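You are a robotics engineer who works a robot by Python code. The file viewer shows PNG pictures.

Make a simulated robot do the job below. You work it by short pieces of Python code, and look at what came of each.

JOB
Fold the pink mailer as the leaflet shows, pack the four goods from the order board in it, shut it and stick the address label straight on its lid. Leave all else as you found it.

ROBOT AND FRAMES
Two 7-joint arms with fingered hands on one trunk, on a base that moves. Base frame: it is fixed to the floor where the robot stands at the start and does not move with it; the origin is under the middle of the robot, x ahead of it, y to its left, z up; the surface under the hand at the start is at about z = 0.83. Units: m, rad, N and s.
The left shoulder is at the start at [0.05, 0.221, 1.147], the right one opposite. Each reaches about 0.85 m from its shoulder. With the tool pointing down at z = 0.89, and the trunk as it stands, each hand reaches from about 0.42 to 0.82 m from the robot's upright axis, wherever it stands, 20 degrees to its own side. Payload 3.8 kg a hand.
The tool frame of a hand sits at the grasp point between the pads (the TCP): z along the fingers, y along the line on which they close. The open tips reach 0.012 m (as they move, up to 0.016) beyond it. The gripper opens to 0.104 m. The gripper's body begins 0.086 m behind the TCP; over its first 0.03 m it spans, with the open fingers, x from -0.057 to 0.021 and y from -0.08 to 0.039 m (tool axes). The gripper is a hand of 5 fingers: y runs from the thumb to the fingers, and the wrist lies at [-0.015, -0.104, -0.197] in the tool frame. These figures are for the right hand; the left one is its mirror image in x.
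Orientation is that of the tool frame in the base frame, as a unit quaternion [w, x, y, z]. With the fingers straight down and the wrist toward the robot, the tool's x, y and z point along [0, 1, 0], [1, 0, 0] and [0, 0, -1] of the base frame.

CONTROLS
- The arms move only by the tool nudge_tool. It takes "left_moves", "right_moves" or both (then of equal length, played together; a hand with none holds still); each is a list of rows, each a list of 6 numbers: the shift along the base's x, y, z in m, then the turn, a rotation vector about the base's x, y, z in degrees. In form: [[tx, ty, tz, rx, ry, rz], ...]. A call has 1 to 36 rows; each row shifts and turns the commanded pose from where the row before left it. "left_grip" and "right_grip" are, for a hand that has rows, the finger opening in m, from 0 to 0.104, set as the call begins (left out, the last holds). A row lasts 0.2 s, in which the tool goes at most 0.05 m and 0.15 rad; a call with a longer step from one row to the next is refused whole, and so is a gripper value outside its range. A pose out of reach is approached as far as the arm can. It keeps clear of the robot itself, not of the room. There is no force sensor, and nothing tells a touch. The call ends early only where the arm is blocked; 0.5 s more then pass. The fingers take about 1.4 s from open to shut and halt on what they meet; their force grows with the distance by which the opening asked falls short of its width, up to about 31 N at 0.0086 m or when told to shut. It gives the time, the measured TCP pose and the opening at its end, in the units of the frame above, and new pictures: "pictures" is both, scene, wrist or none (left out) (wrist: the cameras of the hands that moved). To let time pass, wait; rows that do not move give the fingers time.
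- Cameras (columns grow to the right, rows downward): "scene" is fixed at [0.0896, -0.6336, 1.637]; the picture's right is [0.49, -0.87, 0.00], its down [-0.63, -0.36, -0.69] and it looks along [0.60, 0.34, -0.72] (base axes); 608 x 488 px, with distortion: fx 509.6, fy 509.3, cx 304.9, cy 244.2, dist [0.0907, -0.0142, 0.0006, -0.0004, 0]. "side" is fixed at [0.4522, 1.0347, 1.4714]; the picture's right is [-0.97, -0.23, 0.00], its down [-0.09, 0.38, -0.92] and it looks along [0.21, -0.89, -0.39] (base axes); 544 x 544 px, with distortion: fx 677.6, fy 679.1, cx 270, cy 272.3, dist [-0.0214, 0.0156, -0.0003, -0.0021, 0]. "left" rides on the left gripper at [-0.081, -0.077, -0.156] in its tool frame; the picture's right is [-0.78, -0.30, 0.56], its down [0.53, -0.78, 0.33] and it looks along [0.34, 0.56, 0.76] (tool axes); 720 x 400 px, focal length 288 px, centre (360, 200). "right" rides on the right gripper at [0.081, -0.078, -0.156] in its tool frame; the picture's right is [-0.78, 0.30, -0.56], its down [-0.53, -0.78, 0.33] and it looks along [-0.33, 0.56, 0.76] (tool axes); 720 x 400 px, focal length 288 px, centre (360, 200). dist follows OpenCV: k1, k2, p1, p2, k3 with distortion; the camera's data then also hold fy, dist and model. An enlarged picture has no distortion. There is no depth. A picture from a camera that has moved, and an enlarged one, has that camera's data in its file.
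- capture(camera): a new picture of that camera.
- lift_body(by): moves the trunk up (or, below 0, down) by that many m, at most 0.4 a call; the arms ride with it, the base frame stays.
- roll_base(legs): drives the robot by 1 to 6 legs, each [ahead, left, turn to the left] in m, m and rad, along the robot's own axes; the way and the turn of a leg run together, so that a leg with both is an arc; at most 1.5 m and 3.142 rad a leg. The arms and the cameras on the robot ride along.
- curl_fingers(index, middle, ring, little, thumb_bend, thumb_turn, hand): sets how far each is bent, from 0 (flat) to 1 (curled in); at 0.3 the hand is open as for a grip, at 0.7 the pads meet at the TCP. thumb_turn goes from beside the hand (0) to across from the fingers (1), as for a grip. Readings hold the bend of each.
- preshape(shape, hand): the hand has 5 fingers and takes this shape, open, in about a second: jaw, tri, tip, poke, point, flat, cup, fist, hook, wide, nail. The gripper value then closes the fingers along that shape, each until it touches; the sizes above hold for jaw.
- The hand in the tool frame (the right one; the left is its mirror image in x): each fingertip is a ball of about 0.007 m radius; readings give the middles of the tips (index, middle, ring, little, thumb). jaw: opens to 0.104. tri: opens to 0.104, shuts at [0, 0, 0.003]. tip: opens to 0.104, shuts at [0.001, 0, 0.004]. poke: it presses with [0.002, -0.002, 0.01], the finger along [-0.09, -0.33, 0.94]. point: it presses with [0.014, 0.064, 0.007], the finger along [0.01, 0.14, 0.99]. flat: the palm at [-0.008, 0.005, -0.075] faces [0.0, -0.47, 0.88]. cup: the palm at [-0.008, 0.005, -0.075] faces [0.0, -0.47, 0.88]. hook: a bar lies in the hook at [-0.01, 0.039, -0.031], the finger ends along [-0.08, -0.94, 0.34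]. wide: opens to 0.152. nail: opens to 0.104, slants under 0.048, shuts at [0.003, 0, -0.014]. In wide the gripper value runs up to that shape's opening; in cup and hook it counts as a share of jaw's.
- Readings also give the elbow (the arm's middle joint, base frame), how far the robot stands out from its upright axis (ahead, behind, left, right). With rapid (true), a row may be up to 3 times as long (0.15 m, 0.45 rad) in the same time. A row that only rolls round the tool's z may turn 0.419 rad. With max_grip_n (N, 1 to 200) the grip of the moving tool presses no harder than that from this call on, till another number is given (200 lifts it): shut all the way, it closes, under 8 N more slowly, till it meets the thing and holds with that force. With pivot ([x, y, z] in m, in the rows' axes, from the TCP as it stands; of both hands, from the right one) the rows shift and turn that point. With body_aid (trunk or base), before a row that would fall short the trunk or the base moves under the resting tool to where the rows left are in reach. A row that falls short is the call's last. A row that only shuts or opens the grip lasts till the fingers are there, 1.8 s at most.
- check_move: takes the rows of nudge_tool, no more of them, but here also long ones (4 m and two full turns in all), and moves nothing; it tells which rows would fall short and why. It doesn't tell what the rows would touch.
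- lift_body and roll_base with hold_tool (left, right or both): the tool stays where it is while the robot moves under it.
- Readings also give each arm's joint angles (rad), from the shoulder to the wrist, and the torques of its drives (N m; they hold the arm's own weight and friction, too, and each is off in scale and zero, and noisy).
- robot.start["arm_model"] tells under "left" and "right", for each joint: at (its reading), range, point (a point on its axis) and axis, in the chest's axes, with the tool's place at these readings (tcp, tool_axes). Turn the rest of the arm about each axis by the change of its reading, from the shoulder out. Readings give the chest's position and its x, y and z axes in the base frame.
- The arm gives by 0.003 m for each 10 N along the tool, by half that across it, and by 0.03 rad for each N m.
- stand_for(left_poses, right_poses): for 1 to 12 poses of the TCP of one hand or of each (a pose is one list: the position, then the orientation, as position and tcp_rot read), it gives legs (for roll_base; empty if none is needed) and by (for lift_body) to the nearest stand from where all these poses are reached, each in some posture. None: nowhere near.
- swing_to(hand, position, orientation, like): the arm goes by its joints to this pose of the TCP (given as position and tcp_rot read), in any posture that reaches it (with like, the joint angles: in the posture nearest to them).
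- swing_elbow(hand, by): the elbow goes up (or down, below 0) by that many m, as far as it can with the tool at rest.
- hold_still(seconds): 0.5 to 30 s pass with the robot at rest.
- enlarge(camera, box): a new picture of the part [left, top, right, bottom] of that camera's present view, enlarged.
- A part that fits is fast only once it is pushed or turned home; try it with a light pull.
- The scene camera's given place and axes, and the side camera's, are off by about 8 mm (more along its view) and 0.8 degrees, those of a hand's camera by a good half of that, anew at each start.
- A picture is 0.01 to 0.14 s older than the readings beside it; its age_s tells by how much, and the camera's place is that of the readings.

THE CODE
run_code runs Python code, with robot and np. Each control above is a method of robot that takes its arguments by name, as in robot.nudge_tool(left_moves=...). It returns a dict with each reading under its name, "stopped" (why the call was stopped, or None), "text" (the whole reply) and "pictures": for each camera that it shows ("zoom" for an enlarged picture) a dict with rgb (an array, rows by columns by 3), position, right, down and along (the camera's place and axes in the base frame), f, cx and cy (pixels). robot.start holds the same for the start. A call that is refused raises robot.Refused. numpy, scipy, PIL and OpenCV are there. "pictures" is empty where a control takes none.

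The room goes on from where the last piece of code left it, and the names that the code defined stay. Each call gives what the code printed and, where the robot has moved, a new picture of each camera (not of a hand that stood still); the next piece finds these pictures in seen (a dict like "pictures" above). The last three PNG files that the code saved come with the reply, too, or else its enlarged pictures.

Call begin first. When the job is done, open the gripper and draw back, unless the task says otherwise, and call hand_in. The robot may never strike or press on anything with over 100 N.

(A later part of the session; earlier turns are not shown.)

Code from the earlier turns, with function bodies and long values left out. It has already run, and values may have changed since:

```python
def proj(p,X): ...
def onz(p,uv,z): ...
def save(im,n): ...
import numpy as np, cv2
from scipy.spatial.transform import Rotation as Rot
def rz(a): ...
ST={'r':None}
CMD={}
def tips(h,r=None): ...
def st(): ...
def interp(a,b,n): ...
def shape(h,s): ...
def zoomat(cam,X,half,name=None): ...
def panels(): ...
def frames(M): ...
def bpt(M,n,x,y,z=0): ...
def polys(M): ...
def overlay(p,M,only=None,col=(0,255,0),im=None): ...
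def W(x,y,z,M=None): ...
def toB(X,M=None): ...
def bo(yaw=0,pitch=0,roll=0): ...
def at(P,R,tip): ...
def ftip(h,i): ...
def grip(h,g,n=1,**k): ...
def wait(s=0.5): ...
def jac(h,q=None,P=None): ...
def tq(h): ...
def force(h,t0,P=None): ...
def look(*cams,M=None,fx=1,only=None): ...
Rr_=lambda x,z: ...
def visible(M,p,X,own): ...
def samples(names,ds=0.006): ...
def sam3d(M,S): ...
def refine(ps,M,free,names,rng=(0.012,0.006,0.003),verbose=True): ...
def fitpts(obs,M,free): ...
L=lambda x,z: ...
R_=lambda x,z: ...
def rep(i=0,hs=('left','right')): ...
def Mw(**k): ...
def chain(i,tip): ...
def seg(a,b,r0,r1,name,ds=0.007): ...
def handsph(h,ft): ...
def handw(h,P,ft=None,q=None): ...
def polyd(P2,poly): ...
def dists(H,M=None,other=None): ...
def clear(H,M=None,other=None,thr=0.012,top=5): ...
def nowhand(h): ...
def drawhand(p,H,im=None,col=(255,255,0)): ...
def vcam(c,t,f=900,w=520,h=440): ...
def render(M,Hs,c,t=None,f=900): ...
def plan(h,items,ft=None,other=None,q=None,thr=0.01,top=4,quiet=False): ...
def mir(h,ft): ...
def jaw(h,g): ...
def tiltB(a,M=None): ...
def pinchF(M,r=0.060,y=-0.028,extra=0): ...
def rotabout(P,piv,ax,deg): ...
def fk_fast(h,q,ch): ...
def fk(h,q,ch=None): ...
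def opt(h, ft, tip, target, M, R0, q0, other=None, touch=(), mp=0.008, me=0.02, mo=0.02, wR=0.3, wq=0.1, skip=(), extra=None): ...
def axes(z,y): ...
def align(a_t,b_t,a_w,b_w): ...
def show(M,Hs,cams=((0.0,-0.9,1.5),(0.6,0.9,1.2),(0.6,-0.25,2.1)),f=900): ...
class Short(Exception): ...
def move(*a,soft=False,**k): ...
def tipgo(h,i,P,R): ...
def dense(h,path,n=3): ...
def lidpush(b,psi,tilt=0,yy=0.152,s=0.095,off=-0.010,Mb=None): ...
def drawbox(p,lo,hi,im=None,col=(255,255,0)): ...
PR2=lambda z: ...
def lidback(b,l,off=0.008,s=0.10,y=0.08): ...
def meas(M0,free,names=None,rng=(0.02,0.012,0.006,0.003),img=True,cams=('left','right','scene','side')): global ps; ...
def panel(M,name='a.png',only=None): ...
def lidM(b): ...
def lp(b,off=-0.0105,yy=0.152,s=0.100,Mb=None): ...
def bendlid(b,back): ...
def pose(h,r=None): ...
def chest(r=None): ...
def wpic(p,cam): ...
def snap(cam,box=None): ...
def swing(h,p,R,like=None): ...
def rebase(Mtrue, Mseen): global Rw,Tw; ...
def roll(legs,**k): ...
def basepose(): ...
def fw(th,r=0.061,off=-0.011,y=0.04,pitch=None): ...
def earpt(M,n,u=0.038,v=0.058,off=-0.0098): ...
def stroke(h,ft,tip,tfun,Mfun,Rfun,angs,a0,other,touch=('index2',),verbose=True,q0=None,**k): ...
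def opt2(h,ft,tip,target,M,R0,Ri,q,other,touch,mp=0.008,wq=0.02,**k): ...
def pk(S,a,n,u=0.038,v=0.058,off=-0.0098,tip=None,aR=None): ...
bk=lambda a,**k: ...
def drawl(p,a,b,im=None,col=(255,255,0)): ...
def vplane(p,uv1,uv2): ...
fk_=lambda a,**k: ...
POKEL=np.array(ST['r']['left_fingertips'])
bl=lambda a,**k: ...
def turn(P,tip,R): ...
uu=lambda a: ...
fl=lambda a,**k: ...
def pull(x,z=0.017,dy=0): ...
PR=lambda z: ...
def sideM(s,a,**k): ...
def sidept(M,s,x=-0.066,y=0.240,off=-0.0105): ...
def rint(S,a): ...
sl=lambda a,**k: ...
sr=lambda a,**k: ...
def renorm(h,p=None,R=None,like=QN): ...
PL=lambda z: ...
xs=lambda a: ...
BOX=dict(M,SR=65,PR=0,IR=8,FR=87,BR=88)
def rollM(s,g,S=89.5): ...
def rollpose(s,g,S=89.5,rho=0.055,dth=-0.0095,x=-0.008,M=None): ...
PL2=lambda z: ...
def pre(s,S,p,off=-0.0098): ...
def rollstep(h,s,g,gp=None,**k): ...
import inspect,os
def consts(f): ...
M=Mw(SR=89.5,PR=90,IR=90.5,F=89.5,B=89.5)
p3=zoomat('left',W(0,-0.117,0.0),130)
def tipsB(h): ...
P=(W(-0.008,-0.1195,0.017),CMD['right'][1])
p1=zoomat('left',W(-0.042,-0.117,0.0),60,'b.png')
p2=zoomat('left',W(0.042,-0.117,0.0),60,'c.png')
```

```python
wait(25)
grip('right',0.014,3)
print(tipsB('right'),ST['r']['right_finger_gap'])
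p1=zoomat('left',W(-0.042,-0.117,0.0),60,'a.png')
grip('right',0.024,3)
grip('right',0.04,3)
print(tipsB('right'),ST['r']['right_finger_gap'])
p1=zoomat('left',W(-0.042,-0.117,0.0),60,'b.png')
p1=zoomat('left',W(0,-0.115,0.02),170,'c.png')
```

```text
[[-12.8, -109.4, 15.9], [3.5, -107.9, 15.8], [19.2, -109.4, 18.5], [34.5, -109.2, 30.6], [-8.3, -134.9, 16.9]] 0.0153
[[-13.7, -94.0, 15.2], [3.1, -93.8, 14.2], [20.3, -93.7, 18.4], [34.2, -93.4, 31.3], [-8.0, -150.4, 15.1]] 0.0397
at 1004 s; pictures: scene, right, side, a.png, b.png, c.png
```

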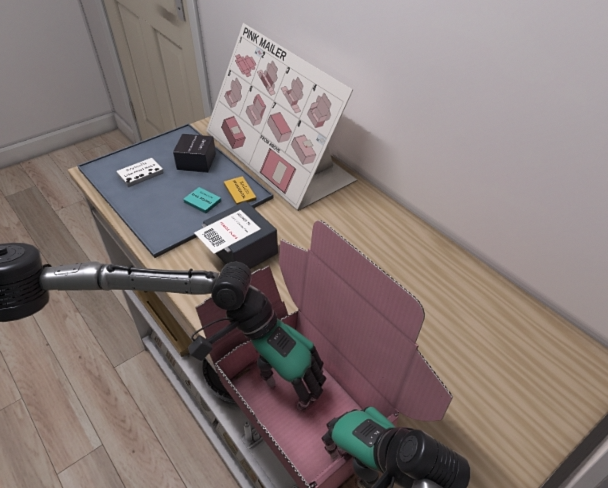

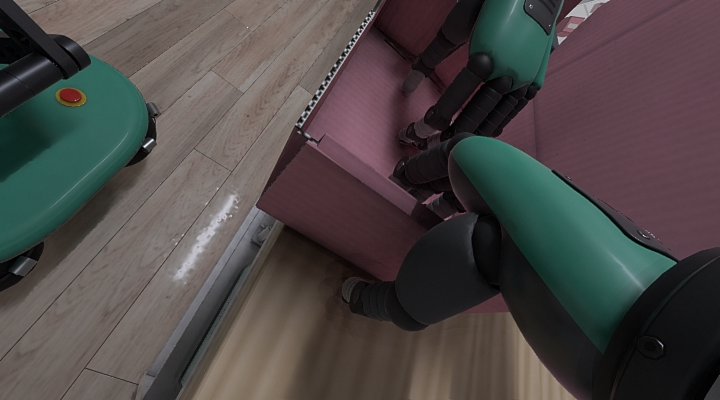

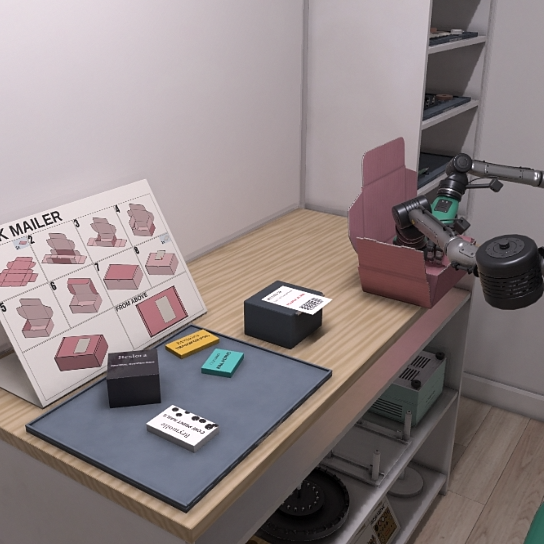

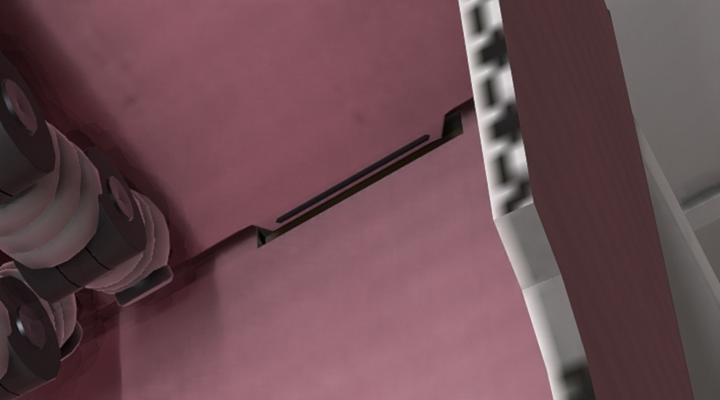

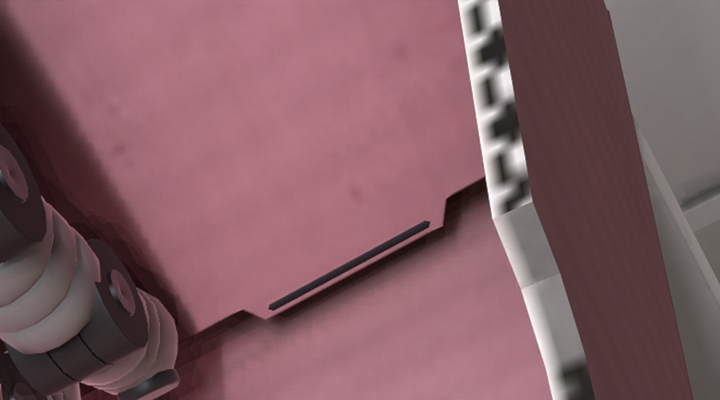

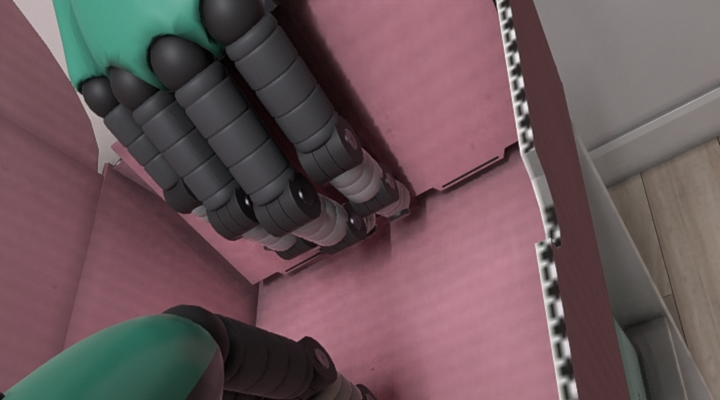

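```python
def tabpic(lab,X=None,cam='left',half=60):
    p=zoomat(cam,W(-0.042,-0.117,0.0) if X is None else X,half)
    im=p['rgb'][70:290,220:520].copy(); im=cv2.resize(im,None,fx=1.3,fy=1.3,interpolation=cv2.INTER_CUBIC)
    im=np.clip((im/255.)**0.75*255*1.05,0,255).astype(np.uint8)
    cv2.putText(im,lab,(5,20),0,0.6,(255,255,255),2); return im
def tile(ims,n=4):
    ims=ims+[ims[0]*0]*(-len(ims)%n); return np.vstack([np.hstack(ims[i:i+n]) for i in range(0,len(ims),n)])
ims=[]
for g in (0.024,0.016,0.012,0.008,0.004,0.0,0.010,0.014,0.018,0.022,0.026,0.030):
    grip('right',g,3); T=tipsB('right'); print(g,ST['r']['right_finger_gap'],T[0][1],T[1][1],T[2][1],T[4][1])
    ims.append(tabpic(str(g)))
save(tile(ims),'a.png')
```

```text
0.024 0.021 -104.5 -105.1 -105.1 -135.8
0.016 0.0156 -107.9 -108.2 -105.8 -135.5
0.012 0.0129 -110.6 -110.9 -106.1 -132.0
0.008 0.0107 -112.6 -111.4 -111.0 -131.3
0.004 0.0076 -112.7 -111.0 -110.5 -131.1
0.0 0.0069 -112.5 -112.3 -112.4 -130.2
0.01 0.0113 -110.9 -109.7 -110.1 -134.6
0.014 0.0145 -112.6 -113.5 -112.3 -134.3
0.018 0.0196 -108.4 -107.4 -109.0 -134.6
0.022 0.0214 -106.4 -106.2 -106.8 -135.4
0.026 0.0253 -104.7 -105.0 -105.7 -138.1
0.03 0.0294 -100.9 -98.3 -100.0 -144.0
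at 1019 s; pictures: scene, right, side, a.png
```

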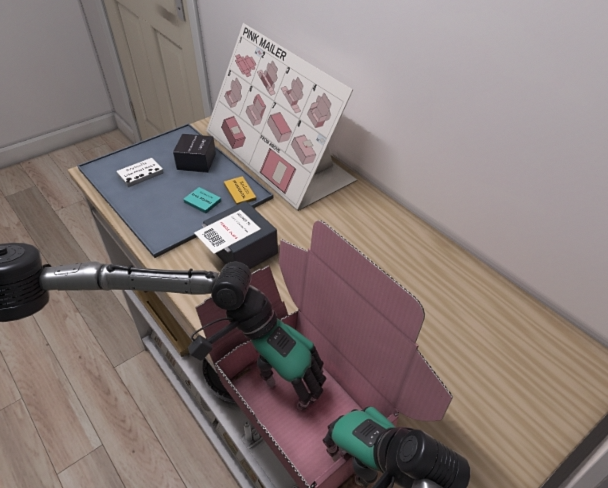

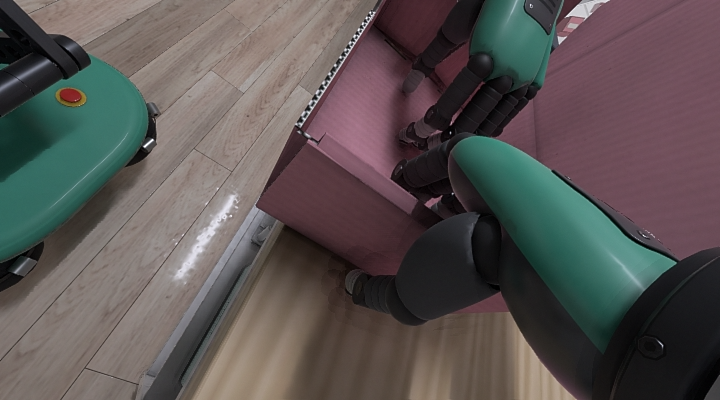

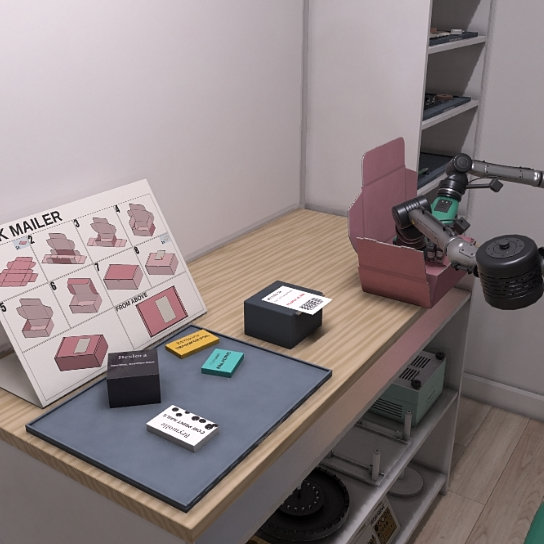

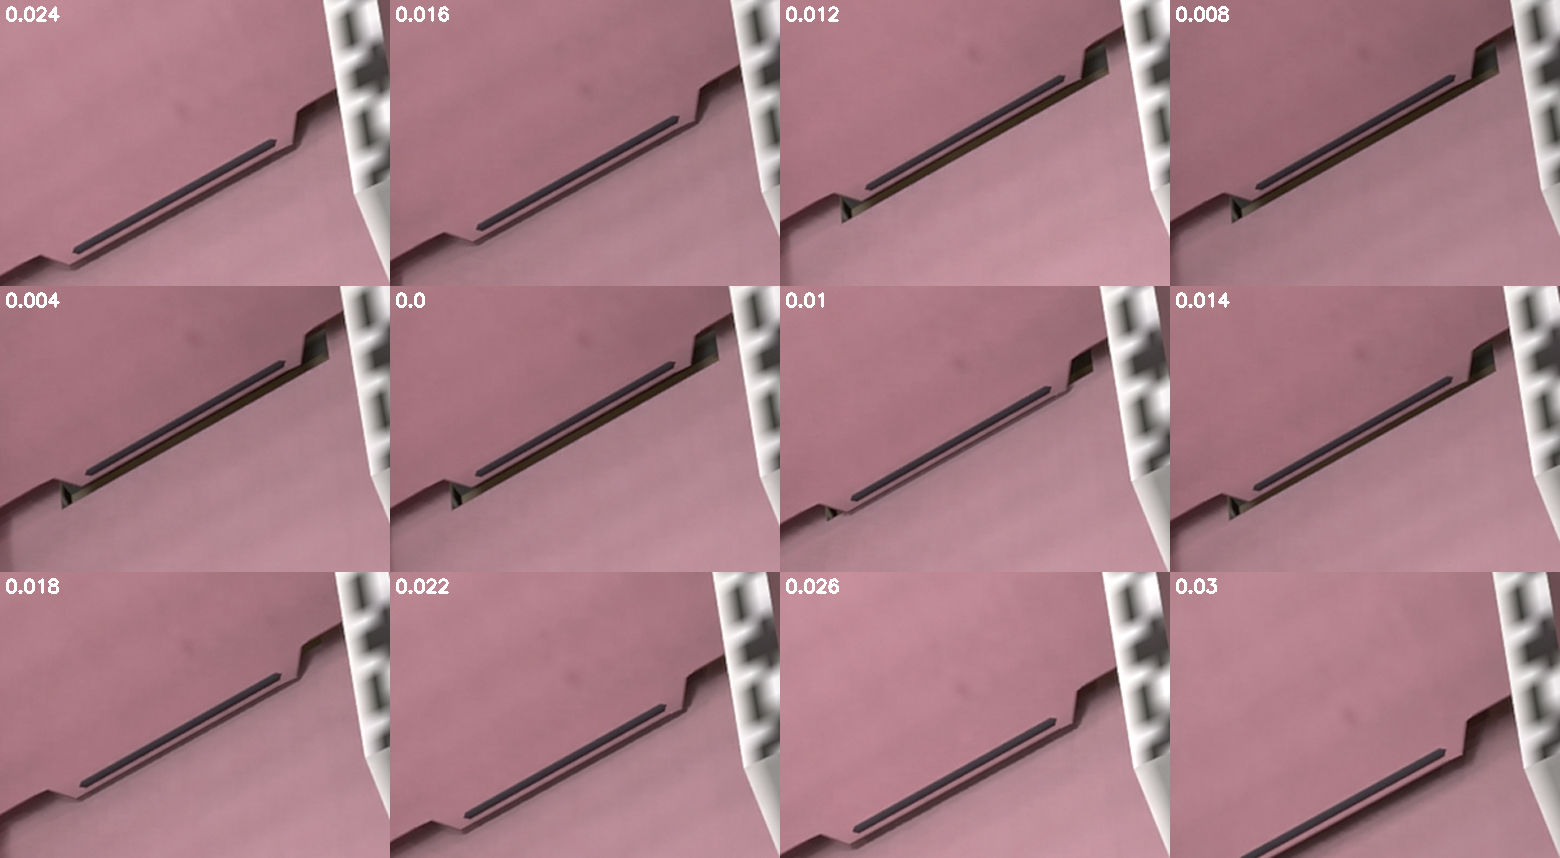

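```python
grip('right',0.006,4)
p1=zoomat('right',W(-0.076,-0.12,0.078),60,'a.png')
M=Mw(SR=90,PR=90,IR=92,F=88,B=88)
save(overlay(p1,M,only=['SR','PR','IR','F']),'b.png')
p2=zoomat('scene',W(-0.06,-0.115,0.07),51,'c.png')
```

```text
at 1021 s; pictures: scene, right, side, a.png, b.png, c.png
```

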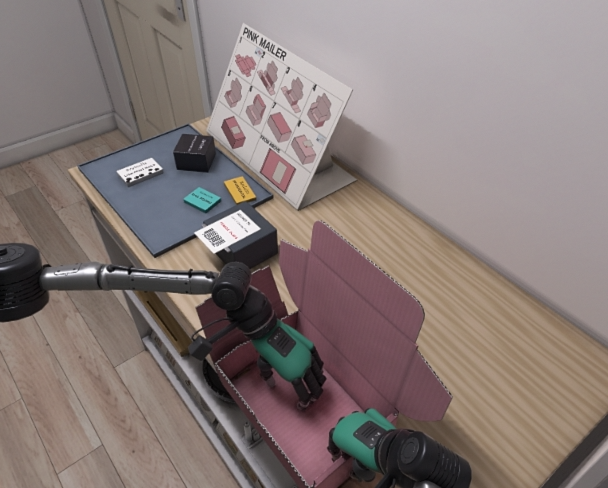

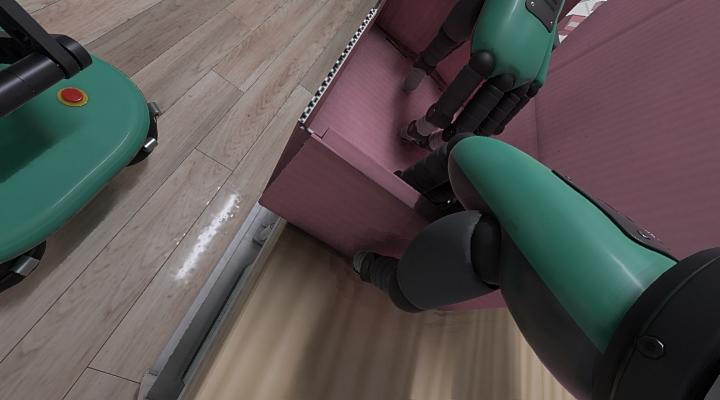

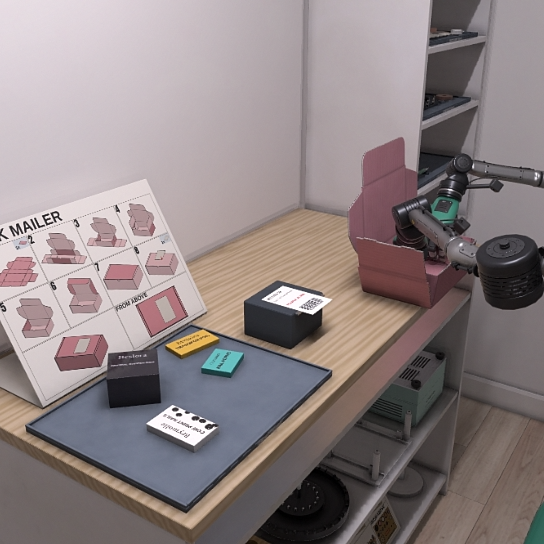

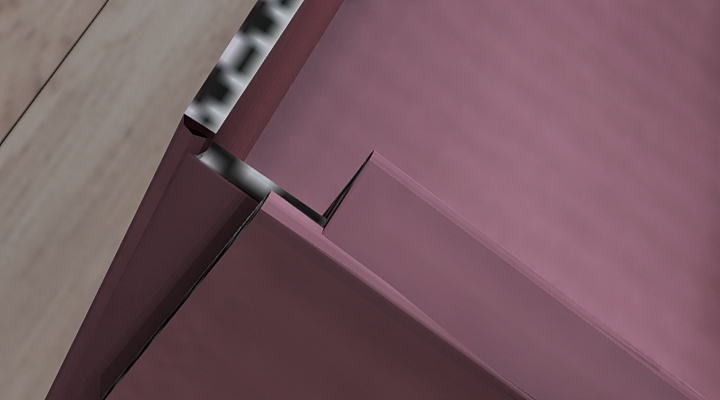

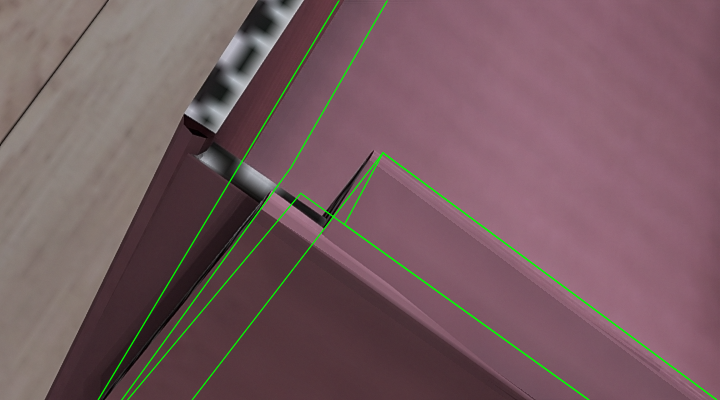

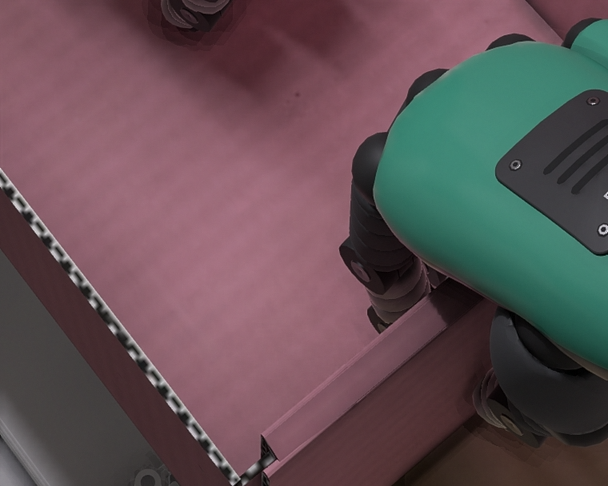

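```python
pR=p1
pS=zoomat('scene',W(-0.0765,-0.12,0.08),51)
uv=proj(pS,W(-0.0765,-0.12,0.08)); print(uv)
u0,v0=int(uv[0])-70,min(int(uv[1])-60,pS['rgb'].shape[0]-110)
im=cv2.resize(pS['rgb'][v0:v0+110,u0:u0+140],None,fx=7,fy=7,interpolation=cv2.INTER_CUBIC); print(u0,v0)
save(np.clip((im/255.)**0.7*255,0,255).astype(np.uint8),'a.png')
print(toB(pS['position']),toB(pR['position']))
```

```text
[303.7675 442.91  ]
233 376
[-0.256  -0.3163  0.8089] [-0.0906 -0.2038  0.1678]
at 1021 s; pictures: a.png
```

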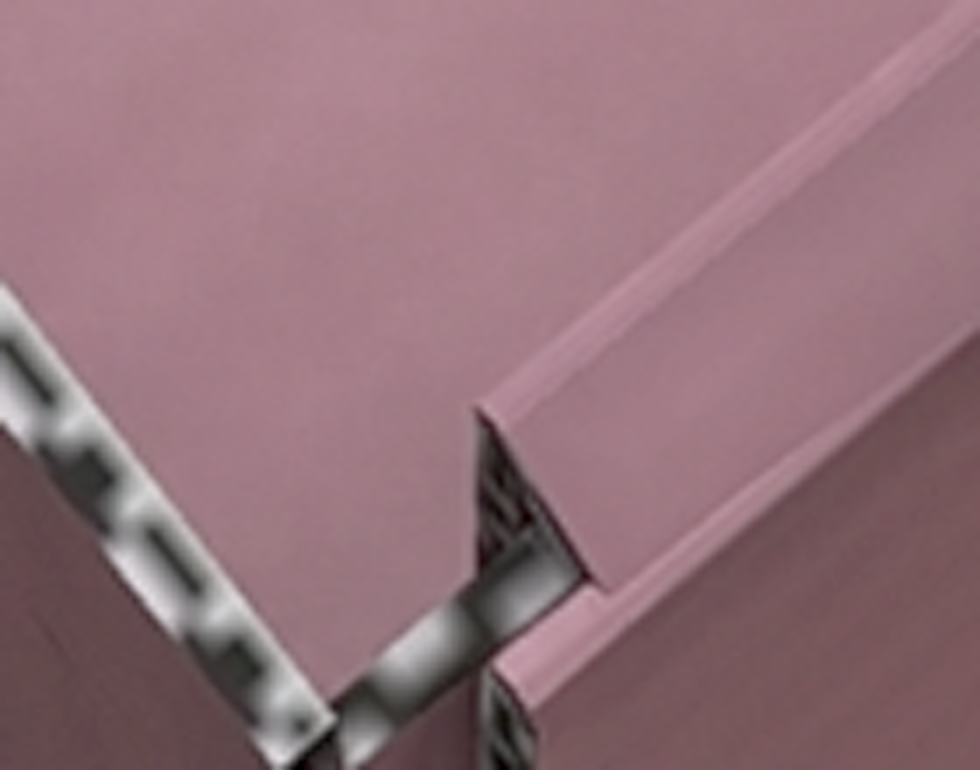

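```python
def rayB(p,uv):
    d=((uv[0]-p['cx'])/p['f'])*p['right']+((uv[1]-p['cy'])/p['f'])*p['down']+p['along']; return toB(p['position']),d@rz(BOX['yaw'])
def onx(p,uv,x):
    o,d=rayB(p,uv); return o+d*(x-o[0])/d[0]
def tri2(L):
    A=np.zeros((3,3)); b=np.zeros(3)
    for p,uv in L:
        o,d=rayB(p,uv); d=d/np.linalg.norm(d); Q=np.eye(3)-np.outer(d,d); A+=Q; b+=Q@o
    return np.linalg.solve(A,b)
f=lambda u,v:(u0+(u+0.5)/7-0.5,v0+(v+0.5)/7-0.5)
for a,b in (((480,405),(373,151)),((605,592),(323,233)),((495,665),(271,191)),((533,708),(261,208))):
    print((onx(pS,f(*a),-0.0765)*1000).round(1),(tri2([(pS,f(*a)),(pR,b)])*1000).round(1))
```

```text
[ -76.5 -119.    83.6] [ -76.6 -118.5   81.3]
[ -76.5 -125.4   81.1] [ -76.6 -125.    78.9]
[ -76.5 -120.3   63.4] [ -80.9 -124.5   78.8]
[ -76.5 -122.2   63.9] [ -80.9 -126.4   79.1]
at 1021 s; pictures: none, as the robot has not moved
```

```python
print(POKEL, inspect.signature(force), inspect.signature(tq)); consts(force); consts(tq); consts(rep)
BOX.update(SR=90,PR=72,IR=110,F=86,B=83)
Mq=dict(BOX)
PR_=(W(0.008,-0.1215,0.017),CMD['right'][1])
o=plan('right',[('r',PR_,Mq)],thr=0.02,top=8)
HR=o[0][1]
tipL=np.array(POKEL[0]); fdir=np.array([0.09,-0.33,0.94])
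def pokeR(yaw,lean=(0,0)):
    R=bo(yaw,0); d=R@fdir; t=np.array([np.tan(np.radians(lean[0])),np.tan(np.radians(lean[1])),-1]); t/=np.linalg.norm(t)
    ax=np.cross(d/np.linalg.norm(d),t); return Rot.from_rotvec(ax/np.linalg.norm(ax)*np.arcsin(np.linalg.norm(ax))).as_matrix()@R
for yaw in (20,0,-20,-45,-70):
  for lean in ((0,0),(10,0)):
    P=at(W(-0.06,-0.1185,0.088),pokeR(yaw,lean),tipL)
    plan('left',[('%d %s'%(yaw,lean),P,Mq)],ft=POKEL,other=HR,thr=0.03,top=5)
```

```text
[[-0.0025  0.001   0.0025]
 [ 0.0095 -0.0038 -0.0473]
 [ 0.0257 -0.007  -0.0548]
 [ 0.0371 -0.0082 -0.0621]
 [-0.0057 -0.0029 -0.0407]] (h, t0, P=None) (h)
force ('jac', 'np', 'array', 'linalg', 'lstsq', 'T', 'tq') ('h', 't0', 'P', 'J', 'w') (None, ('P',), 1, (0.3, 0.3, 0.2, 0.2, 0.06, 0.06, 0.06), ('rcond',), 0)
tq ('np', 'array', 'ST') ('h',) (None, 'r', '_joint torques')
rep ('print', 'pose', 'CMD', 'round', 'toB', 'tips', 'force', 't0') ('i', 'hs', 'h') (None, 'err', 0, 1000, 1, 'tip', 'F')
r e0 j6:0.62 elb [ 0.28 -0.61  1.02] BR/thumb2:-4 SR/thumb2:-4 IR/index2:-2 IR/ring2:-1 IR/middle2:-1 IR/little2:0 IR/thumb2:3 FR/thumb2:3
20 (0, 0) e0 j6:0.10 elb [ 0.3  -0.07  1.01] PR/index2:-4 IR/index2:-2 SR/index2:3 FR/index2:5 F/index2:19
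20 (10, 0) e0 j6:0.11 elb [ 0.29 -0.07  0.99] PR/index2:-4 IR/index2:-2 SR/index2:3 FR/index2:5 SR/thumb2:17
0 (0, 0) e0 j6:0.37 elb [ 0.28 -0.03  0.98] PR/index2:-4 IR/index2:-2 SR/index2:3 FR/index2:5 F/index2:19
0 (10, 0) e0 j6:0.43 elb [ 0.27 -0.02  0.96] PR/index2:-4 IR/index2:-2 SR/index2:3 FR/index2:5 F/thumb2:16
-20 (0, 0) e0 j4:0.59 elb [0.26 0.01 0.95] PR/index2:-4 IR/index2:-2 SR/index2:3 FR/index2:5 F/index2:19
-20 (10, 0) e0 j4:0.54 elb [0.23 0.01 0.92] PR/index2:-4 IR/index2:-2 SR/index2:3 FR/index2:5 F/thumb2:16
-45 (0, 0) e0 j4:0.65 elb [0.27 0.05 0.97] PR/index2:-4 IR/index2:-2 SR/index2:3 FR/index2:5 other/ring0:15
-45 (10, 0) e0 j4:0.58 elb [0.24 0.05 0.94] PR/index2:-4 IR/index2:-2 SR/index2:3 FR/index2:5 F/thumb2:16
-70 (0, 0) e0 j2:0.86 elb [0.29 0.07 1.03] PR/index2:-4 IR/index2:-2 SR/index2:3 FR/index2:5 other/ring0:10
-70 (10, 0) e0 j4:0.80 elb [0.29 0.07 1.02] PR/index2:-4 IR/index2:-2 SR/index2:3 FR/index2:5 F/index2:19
at 1021 s; pictures: none, as the robot has not moved
```

```python
grip('right',0.022,3)
move(right=PR_,step=0.006)
grip('right',0.007,4)
print(tipsB('right'))
Rk=pokeR(-20)
move(left=(W(-0.008,0.04,0.02),CMD['left'][1]),step=0.008)
move(left=(W(-0.02,0.02,0.13),CMD['left'][1]),step=0.03)
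shape('left','poke')
Pk=lambda z,y=-0.1185,x=-0.06: at(W(x,y,z),Rk,ftipL)
ftipL=ftip('left',0); print(ftipL)
its=[(str(i),P,Mq) for i,P in enumerate(interp(CMD['left'],Pk(0.125),5)+[Pk(0.10)])]
plan('left',its,other=nowhand('right'),thr=0.03);
```

```text
[[1.6, -113.6, 13.7], [19.6, -112.7, 15.1], [34.8, -114.4, 18.0], [50.8, -113.3, 29.2], [7.2, -133.9, 14.6]]
[-0.0019  0.0039  0.0032]
0 e0 j4:0.83 elb [0.29 0.11 1.08] 
1 e0 j4:0.70 elb [0.29 0.11 1.08] 
2 e0 j4:0.61 elb [0.3  0.09 1.06] 
3 e0 j4:0.56 elb [0.3  0.07 1.04] 
4 e0 j4:0.55 elb [0.31 0.03 1.03] 
5 e0 j4:0.56 elb [0.3  0.04 1.02] PR/index2:8 IR/index2:10 SR/index2:13 FR/index2:16
at 1029 s; pictures: scene, right, left, side
```

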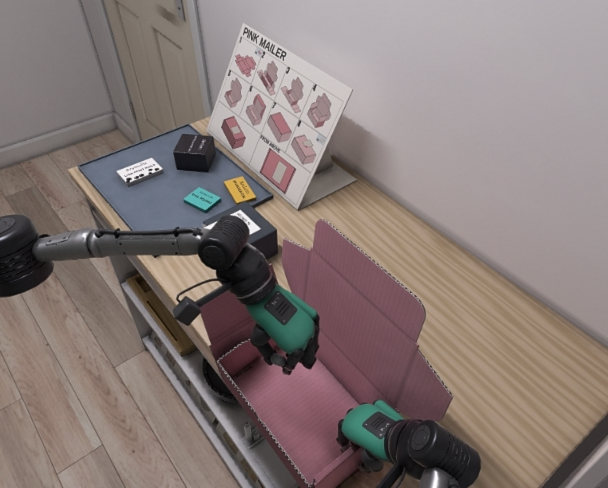

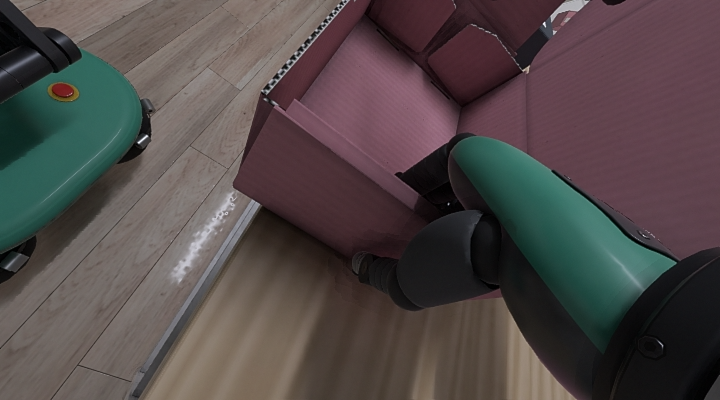

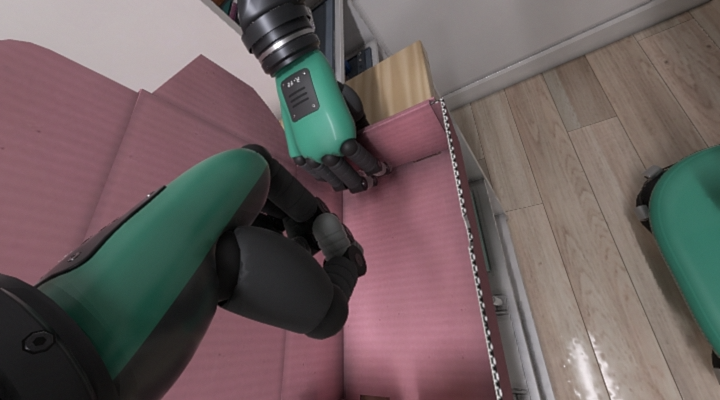

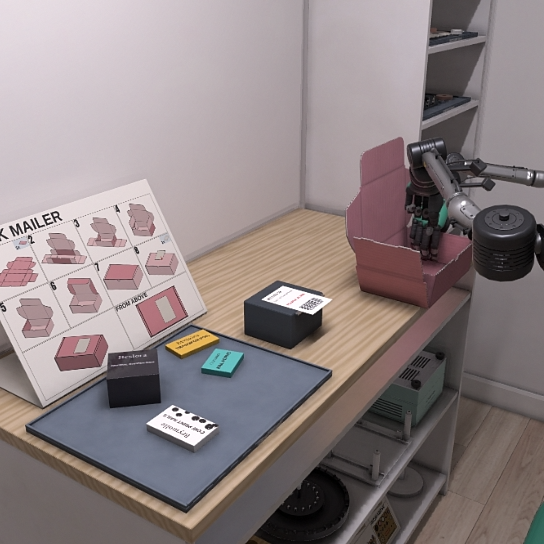

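```python
Pk=lambda z,y=-0.1185,x=-0.047: at(W(x,y,z),Rk,ftipL)
its=[(str(i),P,Mq) for i,P in enumerate([Pk(0.125),Pk(0.10),Pk(0.082)])]
plan('left',its,other=nowhand('right'),thr=0.03,top=9);
move(left=[Pk(0.125),Pk(0.096)],step=0.025)
wait(0.5)
print(tipsB('left')[0]); t0={h:tq(h) for h in ('left','right')}
pR=zoomat('right',W(-0.06,-0.12,0.08),90,'a.png')
pL=zoomat('left',W(-0.06,-0.12,0.08),90,'b.png')
```

```text
0 e0 j4:0.60 elb [0.3  0.02 1.  ] 
1 e0 j4:0.61 elb [0.29 0.02 0.99] PR/index2:8 IR/index2:10 SR/index2:13 FR/index2:16 other/middle0:20 other/ring1:26 PR/thumb2:27 IR/thumb2:28
2 e0 j4:0.62 elb [0.28 0.03 0.98] PR/index2:-7 IR/index2:-6 SR/index2:-1 FR/index2:1 PR/thumb2:9 other/middle0:10 IR/thumb2:11 SR/thumb2:13 other/ring0:14
[-50.6, -118.7, 94.8]
at 1032 s; pictures: scene, left, side, a.png, b.png
```

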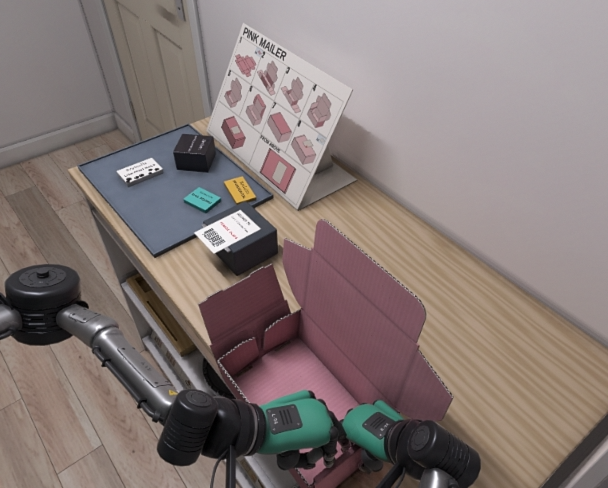

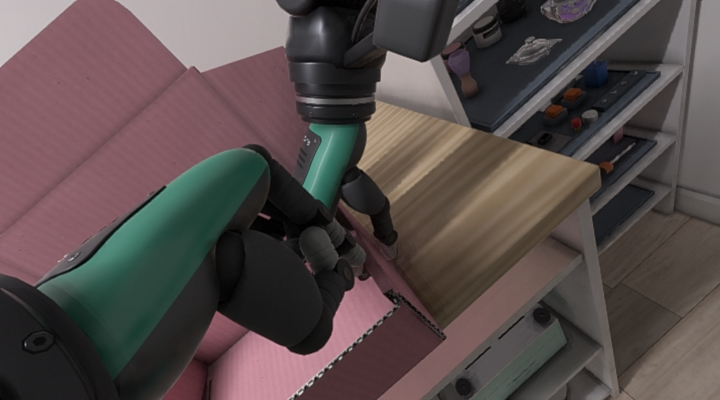

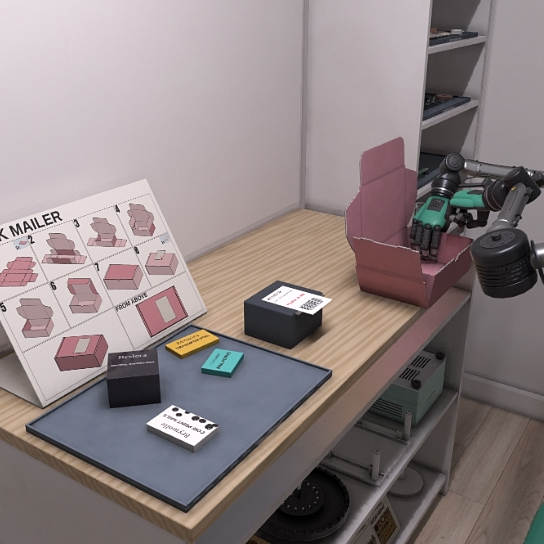

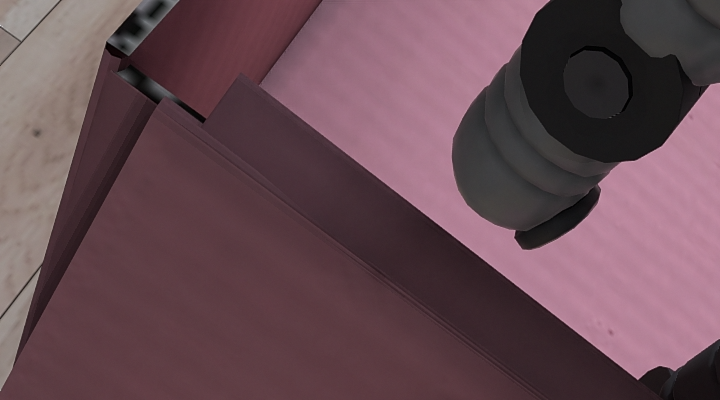

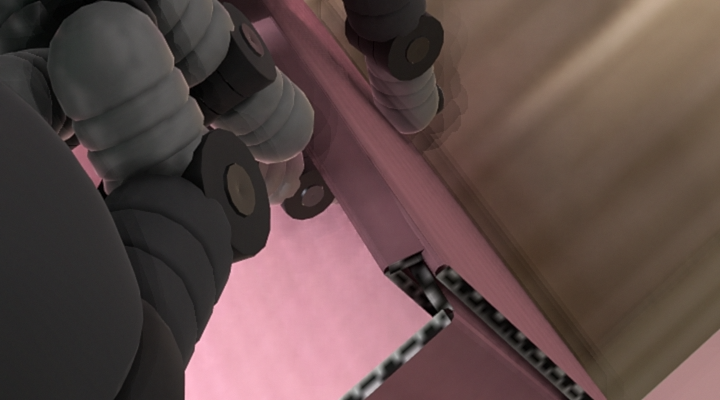

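```python
for n,a,b in (('inner',(243,73),(385,270)),('outer',(203,124),(422,251)),('tip',(508,178),(277,124)),('wall',(160,101),(446,264))):
    X=tri2([(pR,a),(pL,b)]); print(n,(X*1000).round(1),proj(pR,W(*X)).round(),proj(pL,W(*X)).round())
print([tipsB('left')[0] for _ in range(1)],proj(pR,tips('left')[0]),proj(pL,tips('left')[0]))
```

```text
inner [ -75.9 -117.5   82.4] [245.  72.] [386. 270.]
outer [ -76.2 -123.6   79.9] [207. 123.] [425. 252.]
tip [ -50.2 -118.7   94.3] [517. 175.] [282. 126.]
wall [ -80.7 -125.1   80.2] [160. 101.] [446. 264.]
[[-50.6, -118.7, 94.8]] [516.1762 169.2599] [281.4738 126.3447]
at 1032 s; pictures: none, as the robot has not moved
```

```python
ims=[]
def spinepic(lab):
    p=zoomat('left',W(-0.066,-0.12,0.082),60); im=p['rgb'][20:380,180:540].copy()
    im=np.clip((im/255.)**0.7*255*1.05,0,255).astype(np.uint8); cv2.putText(im,lab,(5,20),0,0.6,(255,255,255),2); return im
for z in (0.090,0.086,0.082,0.078):
    move(left=Pk(z,-0.118),step=0.003); 
    print(z,end=' '); rep(0,('left',)); ims.append(spinepic(str(z)))
    T=tipsB('left')[0]
    if abs(T[1]+118)>3.5: print('tip slid'); break
save(tile(ims),'a.png')
```

```text
0.09 left err [ 2.   0.3 -1. ] tip [ -49.9 -116.9   88. ] F [ 1.9 -0.9 -1.1]
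0.086 left err [ 0.5 -1.3  2. ] tip [ -50.5 -117.9   86.1] F [ 0.8 -1.  -4.8]
0.082 left err [-0.1 -0.   5. ] tip [ -49.7 -118.1   86.4] F [ 1.1 -0.9 -9. ]
0.078 left err [0.3 0.3 8. ] tip [ -49.3 -117.7   85.4] F [  1.9  -1.9 -14.7]
at 1037 s; pictures: scene, left, side, a.png
```

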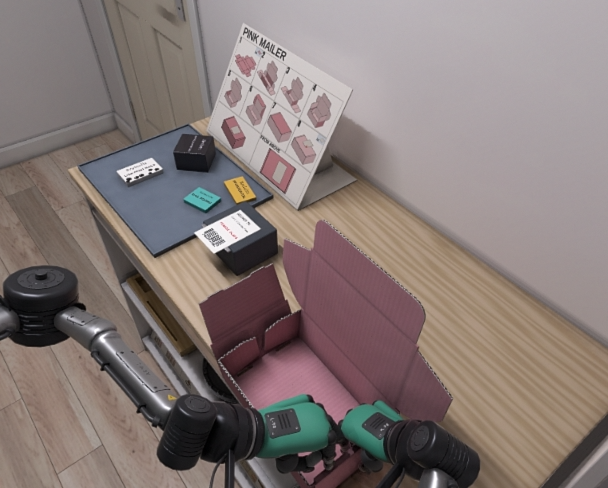

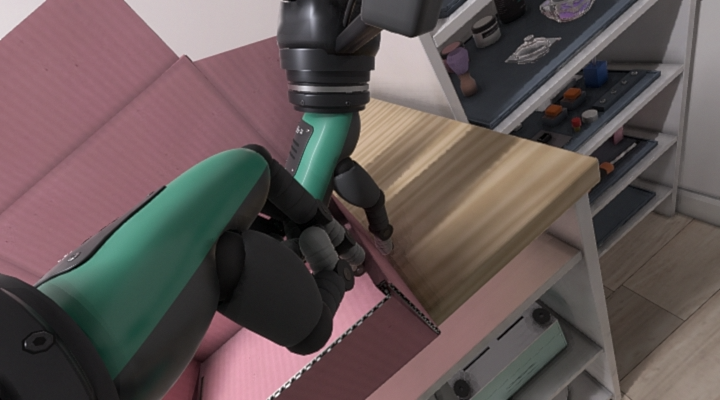

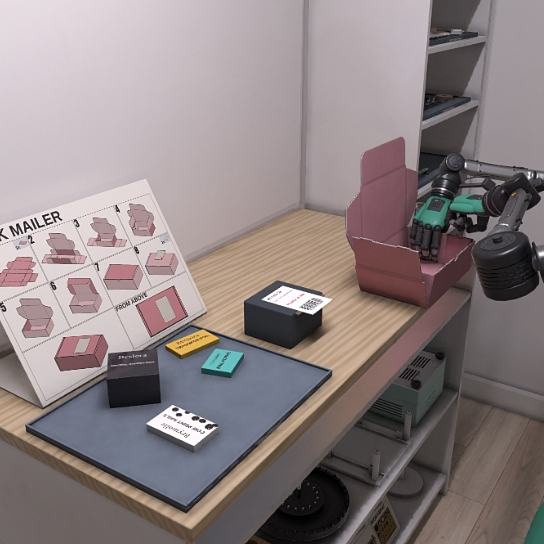

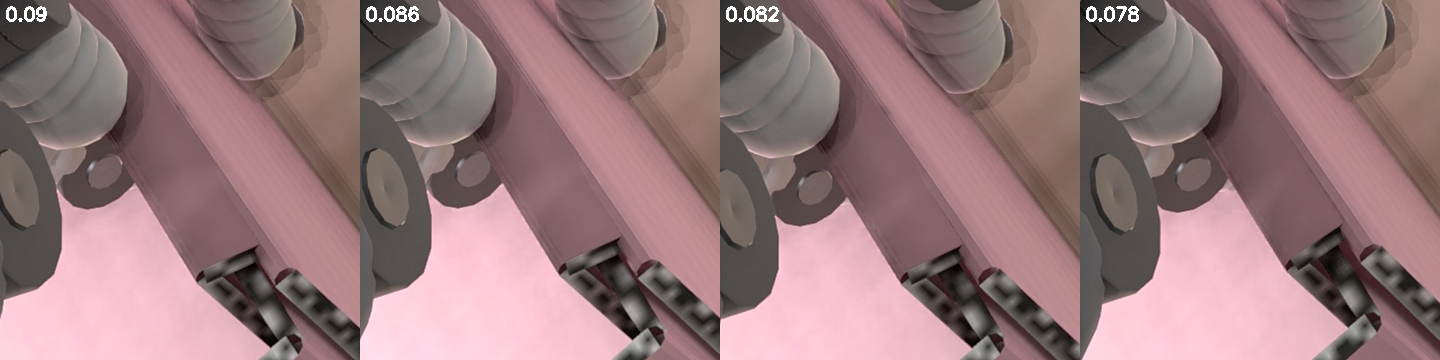

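```python
ims=[]
def spinepic(lab):
    p=zoomat('left',W(-0.076,-0.12,0.080),60); im=p['rgb'][110:290,270:450].copy(); im=cv2.resize(im,None,fx=2,fy=2,interpolation=cv2.INTER_CUBIC)
    im=np.clip((im/255.)**0.7*255*1.05,0,255).astype(np.uint8); cv2.putText(im,lab,(5,20),0,0.6,(255,255,255),2); return im
ims.append(spinepic('0.078'))
for z in (0.074,0.070,0.066):
    move(left=Pk(z,-0.118),step=0.003); 
    print(z,end=' '); rep(0,('left',)); ims.append(spinepic(str(z)))
    T=tipsB('left')[0]
    if abs(T[1]+118)>3.5: print('tip slid'); break
save(tile(ims),'a.png')
pR=zoomat('right',W(-0.06,-0.12,0.08),90,'b.png')
pL=zoomat('left',W(-0.06,-0.12,0.08),90,'c.png')
```

```text
0.074 left err [-0.9 -0.6 11.8] tip [ -50.4 -118.7   85.2] F [  3.3  -3.  -20.2]
0.07 left err [ 0.2 -0.4 15. ] tip [ -50.8 -117.5   84.1] F [  1.6  -2.9 -24. ]
0.066 left err [-2.8 -2.1 17.3] tip [ -50.5 -120.2   82.3] F [  7.1  -5.  -32.4]
at 1039 s; pictures: scene, left, side, a.png, b.png, c.png
```

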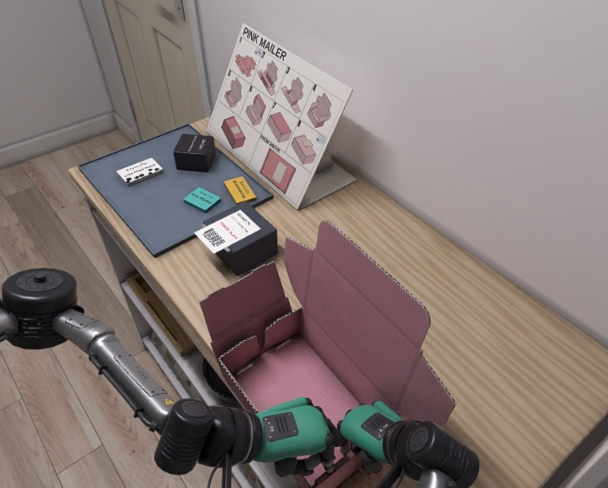

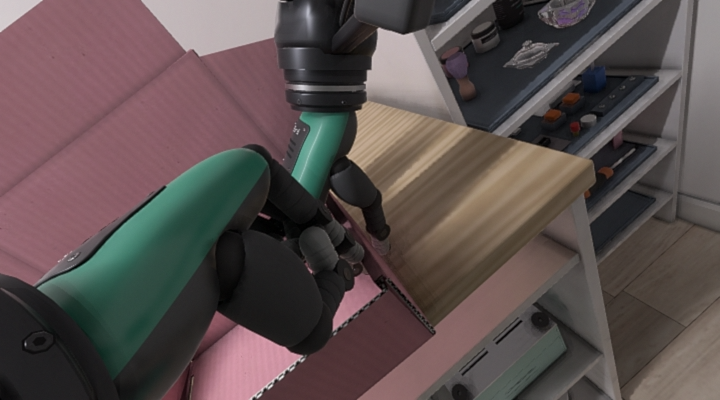

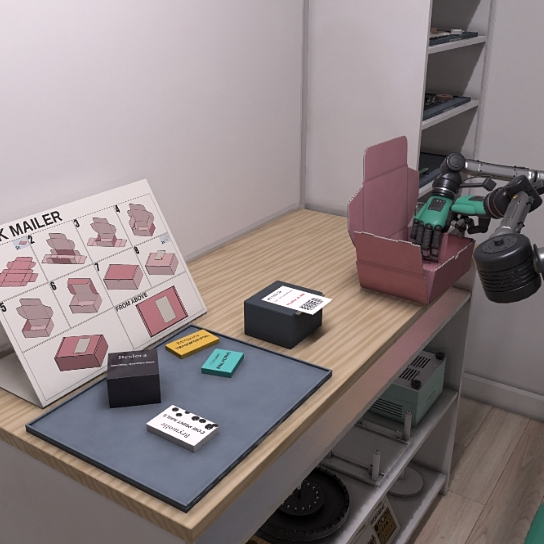

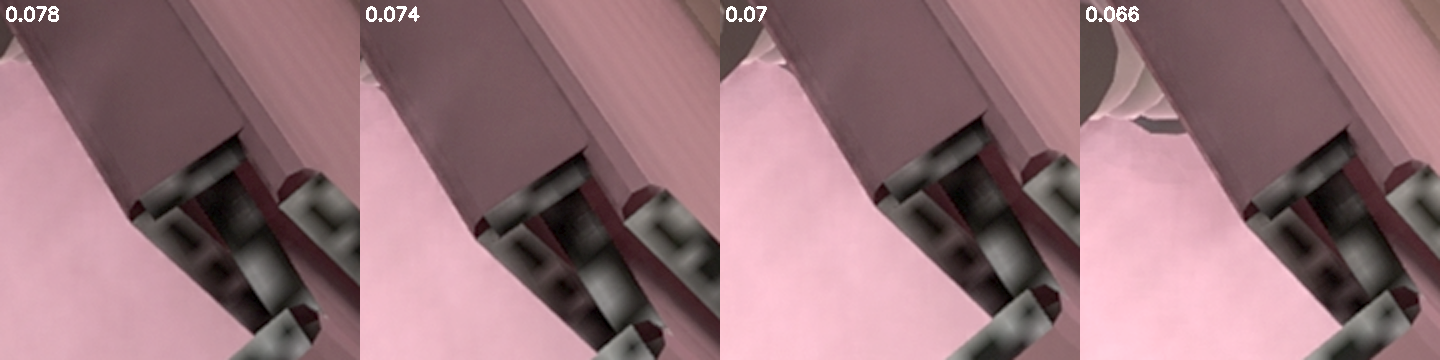

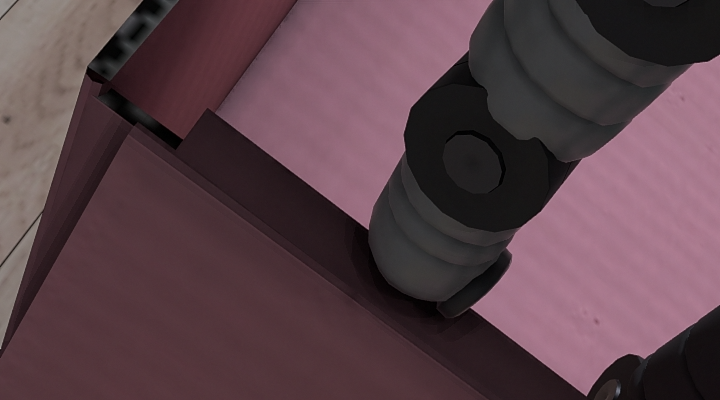

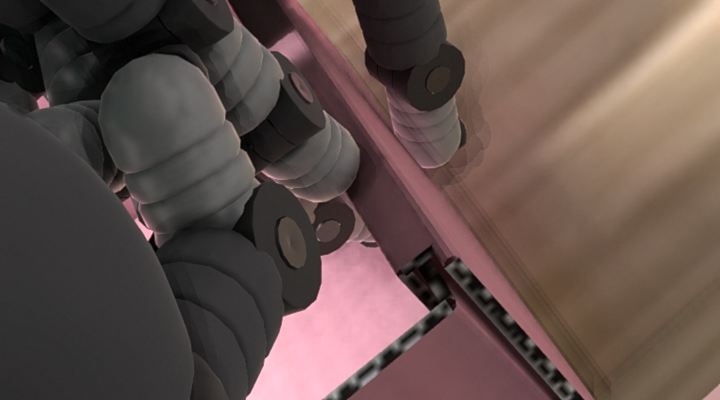

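```python
for n,a,b in (('inner',(208,109),(399,273)),('outer',(175,149),(432,247)),('wall',(134,123),(455,257))):
    X=tri2([(pR,a),(pL,b)]); print(n,(X*1000).round(1),proj(pR,W(*X)).round(),proj(pL,W(*X)).round())
print(tipsB('right')); st()
p=zoomat('side',W(0,0,0.1),100); save(overlay(p,BOX),'a.png')
p=zoomat('scene',W(0,0,0.1),150); save(overlay(p,BOX),'b.png')
```

```text
inner [ -76.4 -119.2   78.1] [218. 105.] [407. 274.]
outer [ -76.8 -125.5   77.8] [187. 144.] [441. 248.]
wall [ -81.3 -127.    78.5] [141. 120.] [460. 258.]
[[2.4, -112.1, 13.5], [19.4, -110.7, 14.4], [35.5, -112.2, 17.5], [51.4, -114.5, 30.9], [9.7, -133.7, 14.3]]
left p [ 0.5037 -0.3709  0.9178] err [-2.8 -2.1 17.3] [-1.1 -1.3 -0.3] gap 0.0001 q [1.288, 0.368, -1.391, 1.902, 0.302, -1.21, 1.26] elb [0.31 0.04 1.03]
right p [ 0.5656 -0.3772  0.8506] err [ 0.5 -0.7  0.6] [-0.  -0.5 -0.3] gap 0.008 q [1.194, 0.534, -0.937, 1.189, 1.597, -1.389, -1.108] elb [ 0.28 -0.61  1.03]
t 1039.2 chest [ 0.    -0.257  1.146] base [-0.0968, -0.2378, -0.356]
at 1039 s; pictures: a.png, b.png
```

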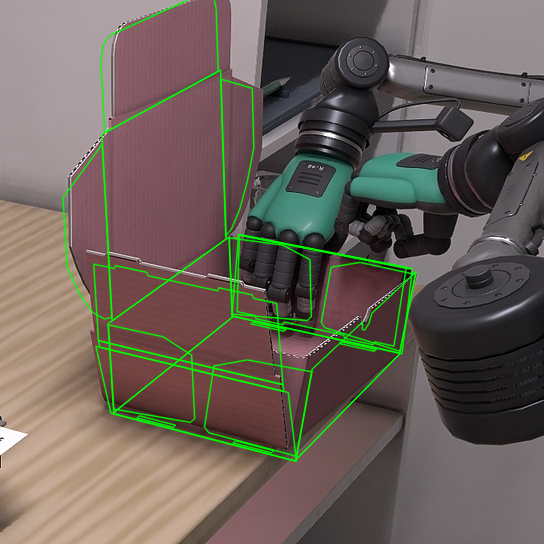

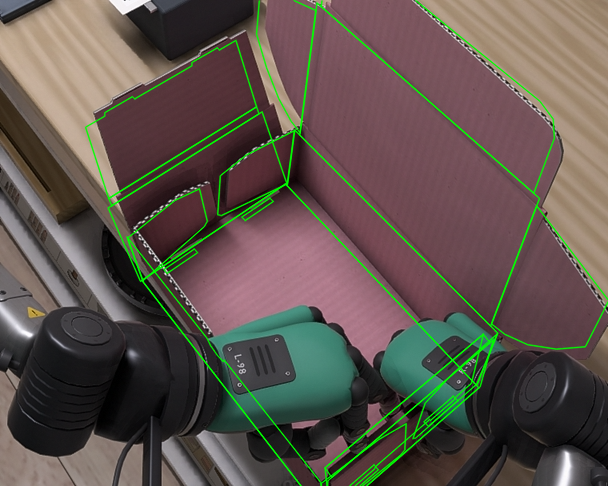

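```python
wait(30); wait(30)
rep(0,('left',))
move(left=Pk(0.10,-0.118),step=0.004)
pR=zoomat('right',W(-0.06,-0.12,0.08),90,'b.png')
pL=zoomat('left',W(-0.06,-0.12,0.08),90,'c.png')
PV=(W(-0.008,0.04,0.04),bo(-72))
its=[(str(i),P,Mq) for i,P in enumerate(interp(Pk(0.125),(W(-0.02,0.02,0.13),bo(-72)),3)+[PV])]
plan('left',its,other=nowhand('right'),thr=0.02);
move(left=[Pk(0.125),(W(-0.02,0.02,0.13),bo(-72))],step=0.03)
shape('left','jaw'); grip('left',0.05,3)
move(left=PV,step=0.03); wait(0.5)
ims=[tabpic('shut')]
for g in (0.014,0.02,0.03):
    grip('right',g,3); ims.append(tabpic(str(g)))
save(tile(ims),'a.png')
```

```text
left err [-1.  -1.4 17.6] tip [ -48.8 -119.3   82.6] F [  3.   -3.3 -29.6]
0 e0 j4:0.63 elb [0.3  0.09 1.07] 
1 e0 j4:0.76 elb [0.29 0.1  1.07] 
2 e0 j6:0.76 elb [0.3  0.1  1.08] 
3 e0 j6:0.89 elb [0.28 0.1  1.04]
at 1113 s; pictures: scene, right, left, side, b.png, c.png, a.png
```

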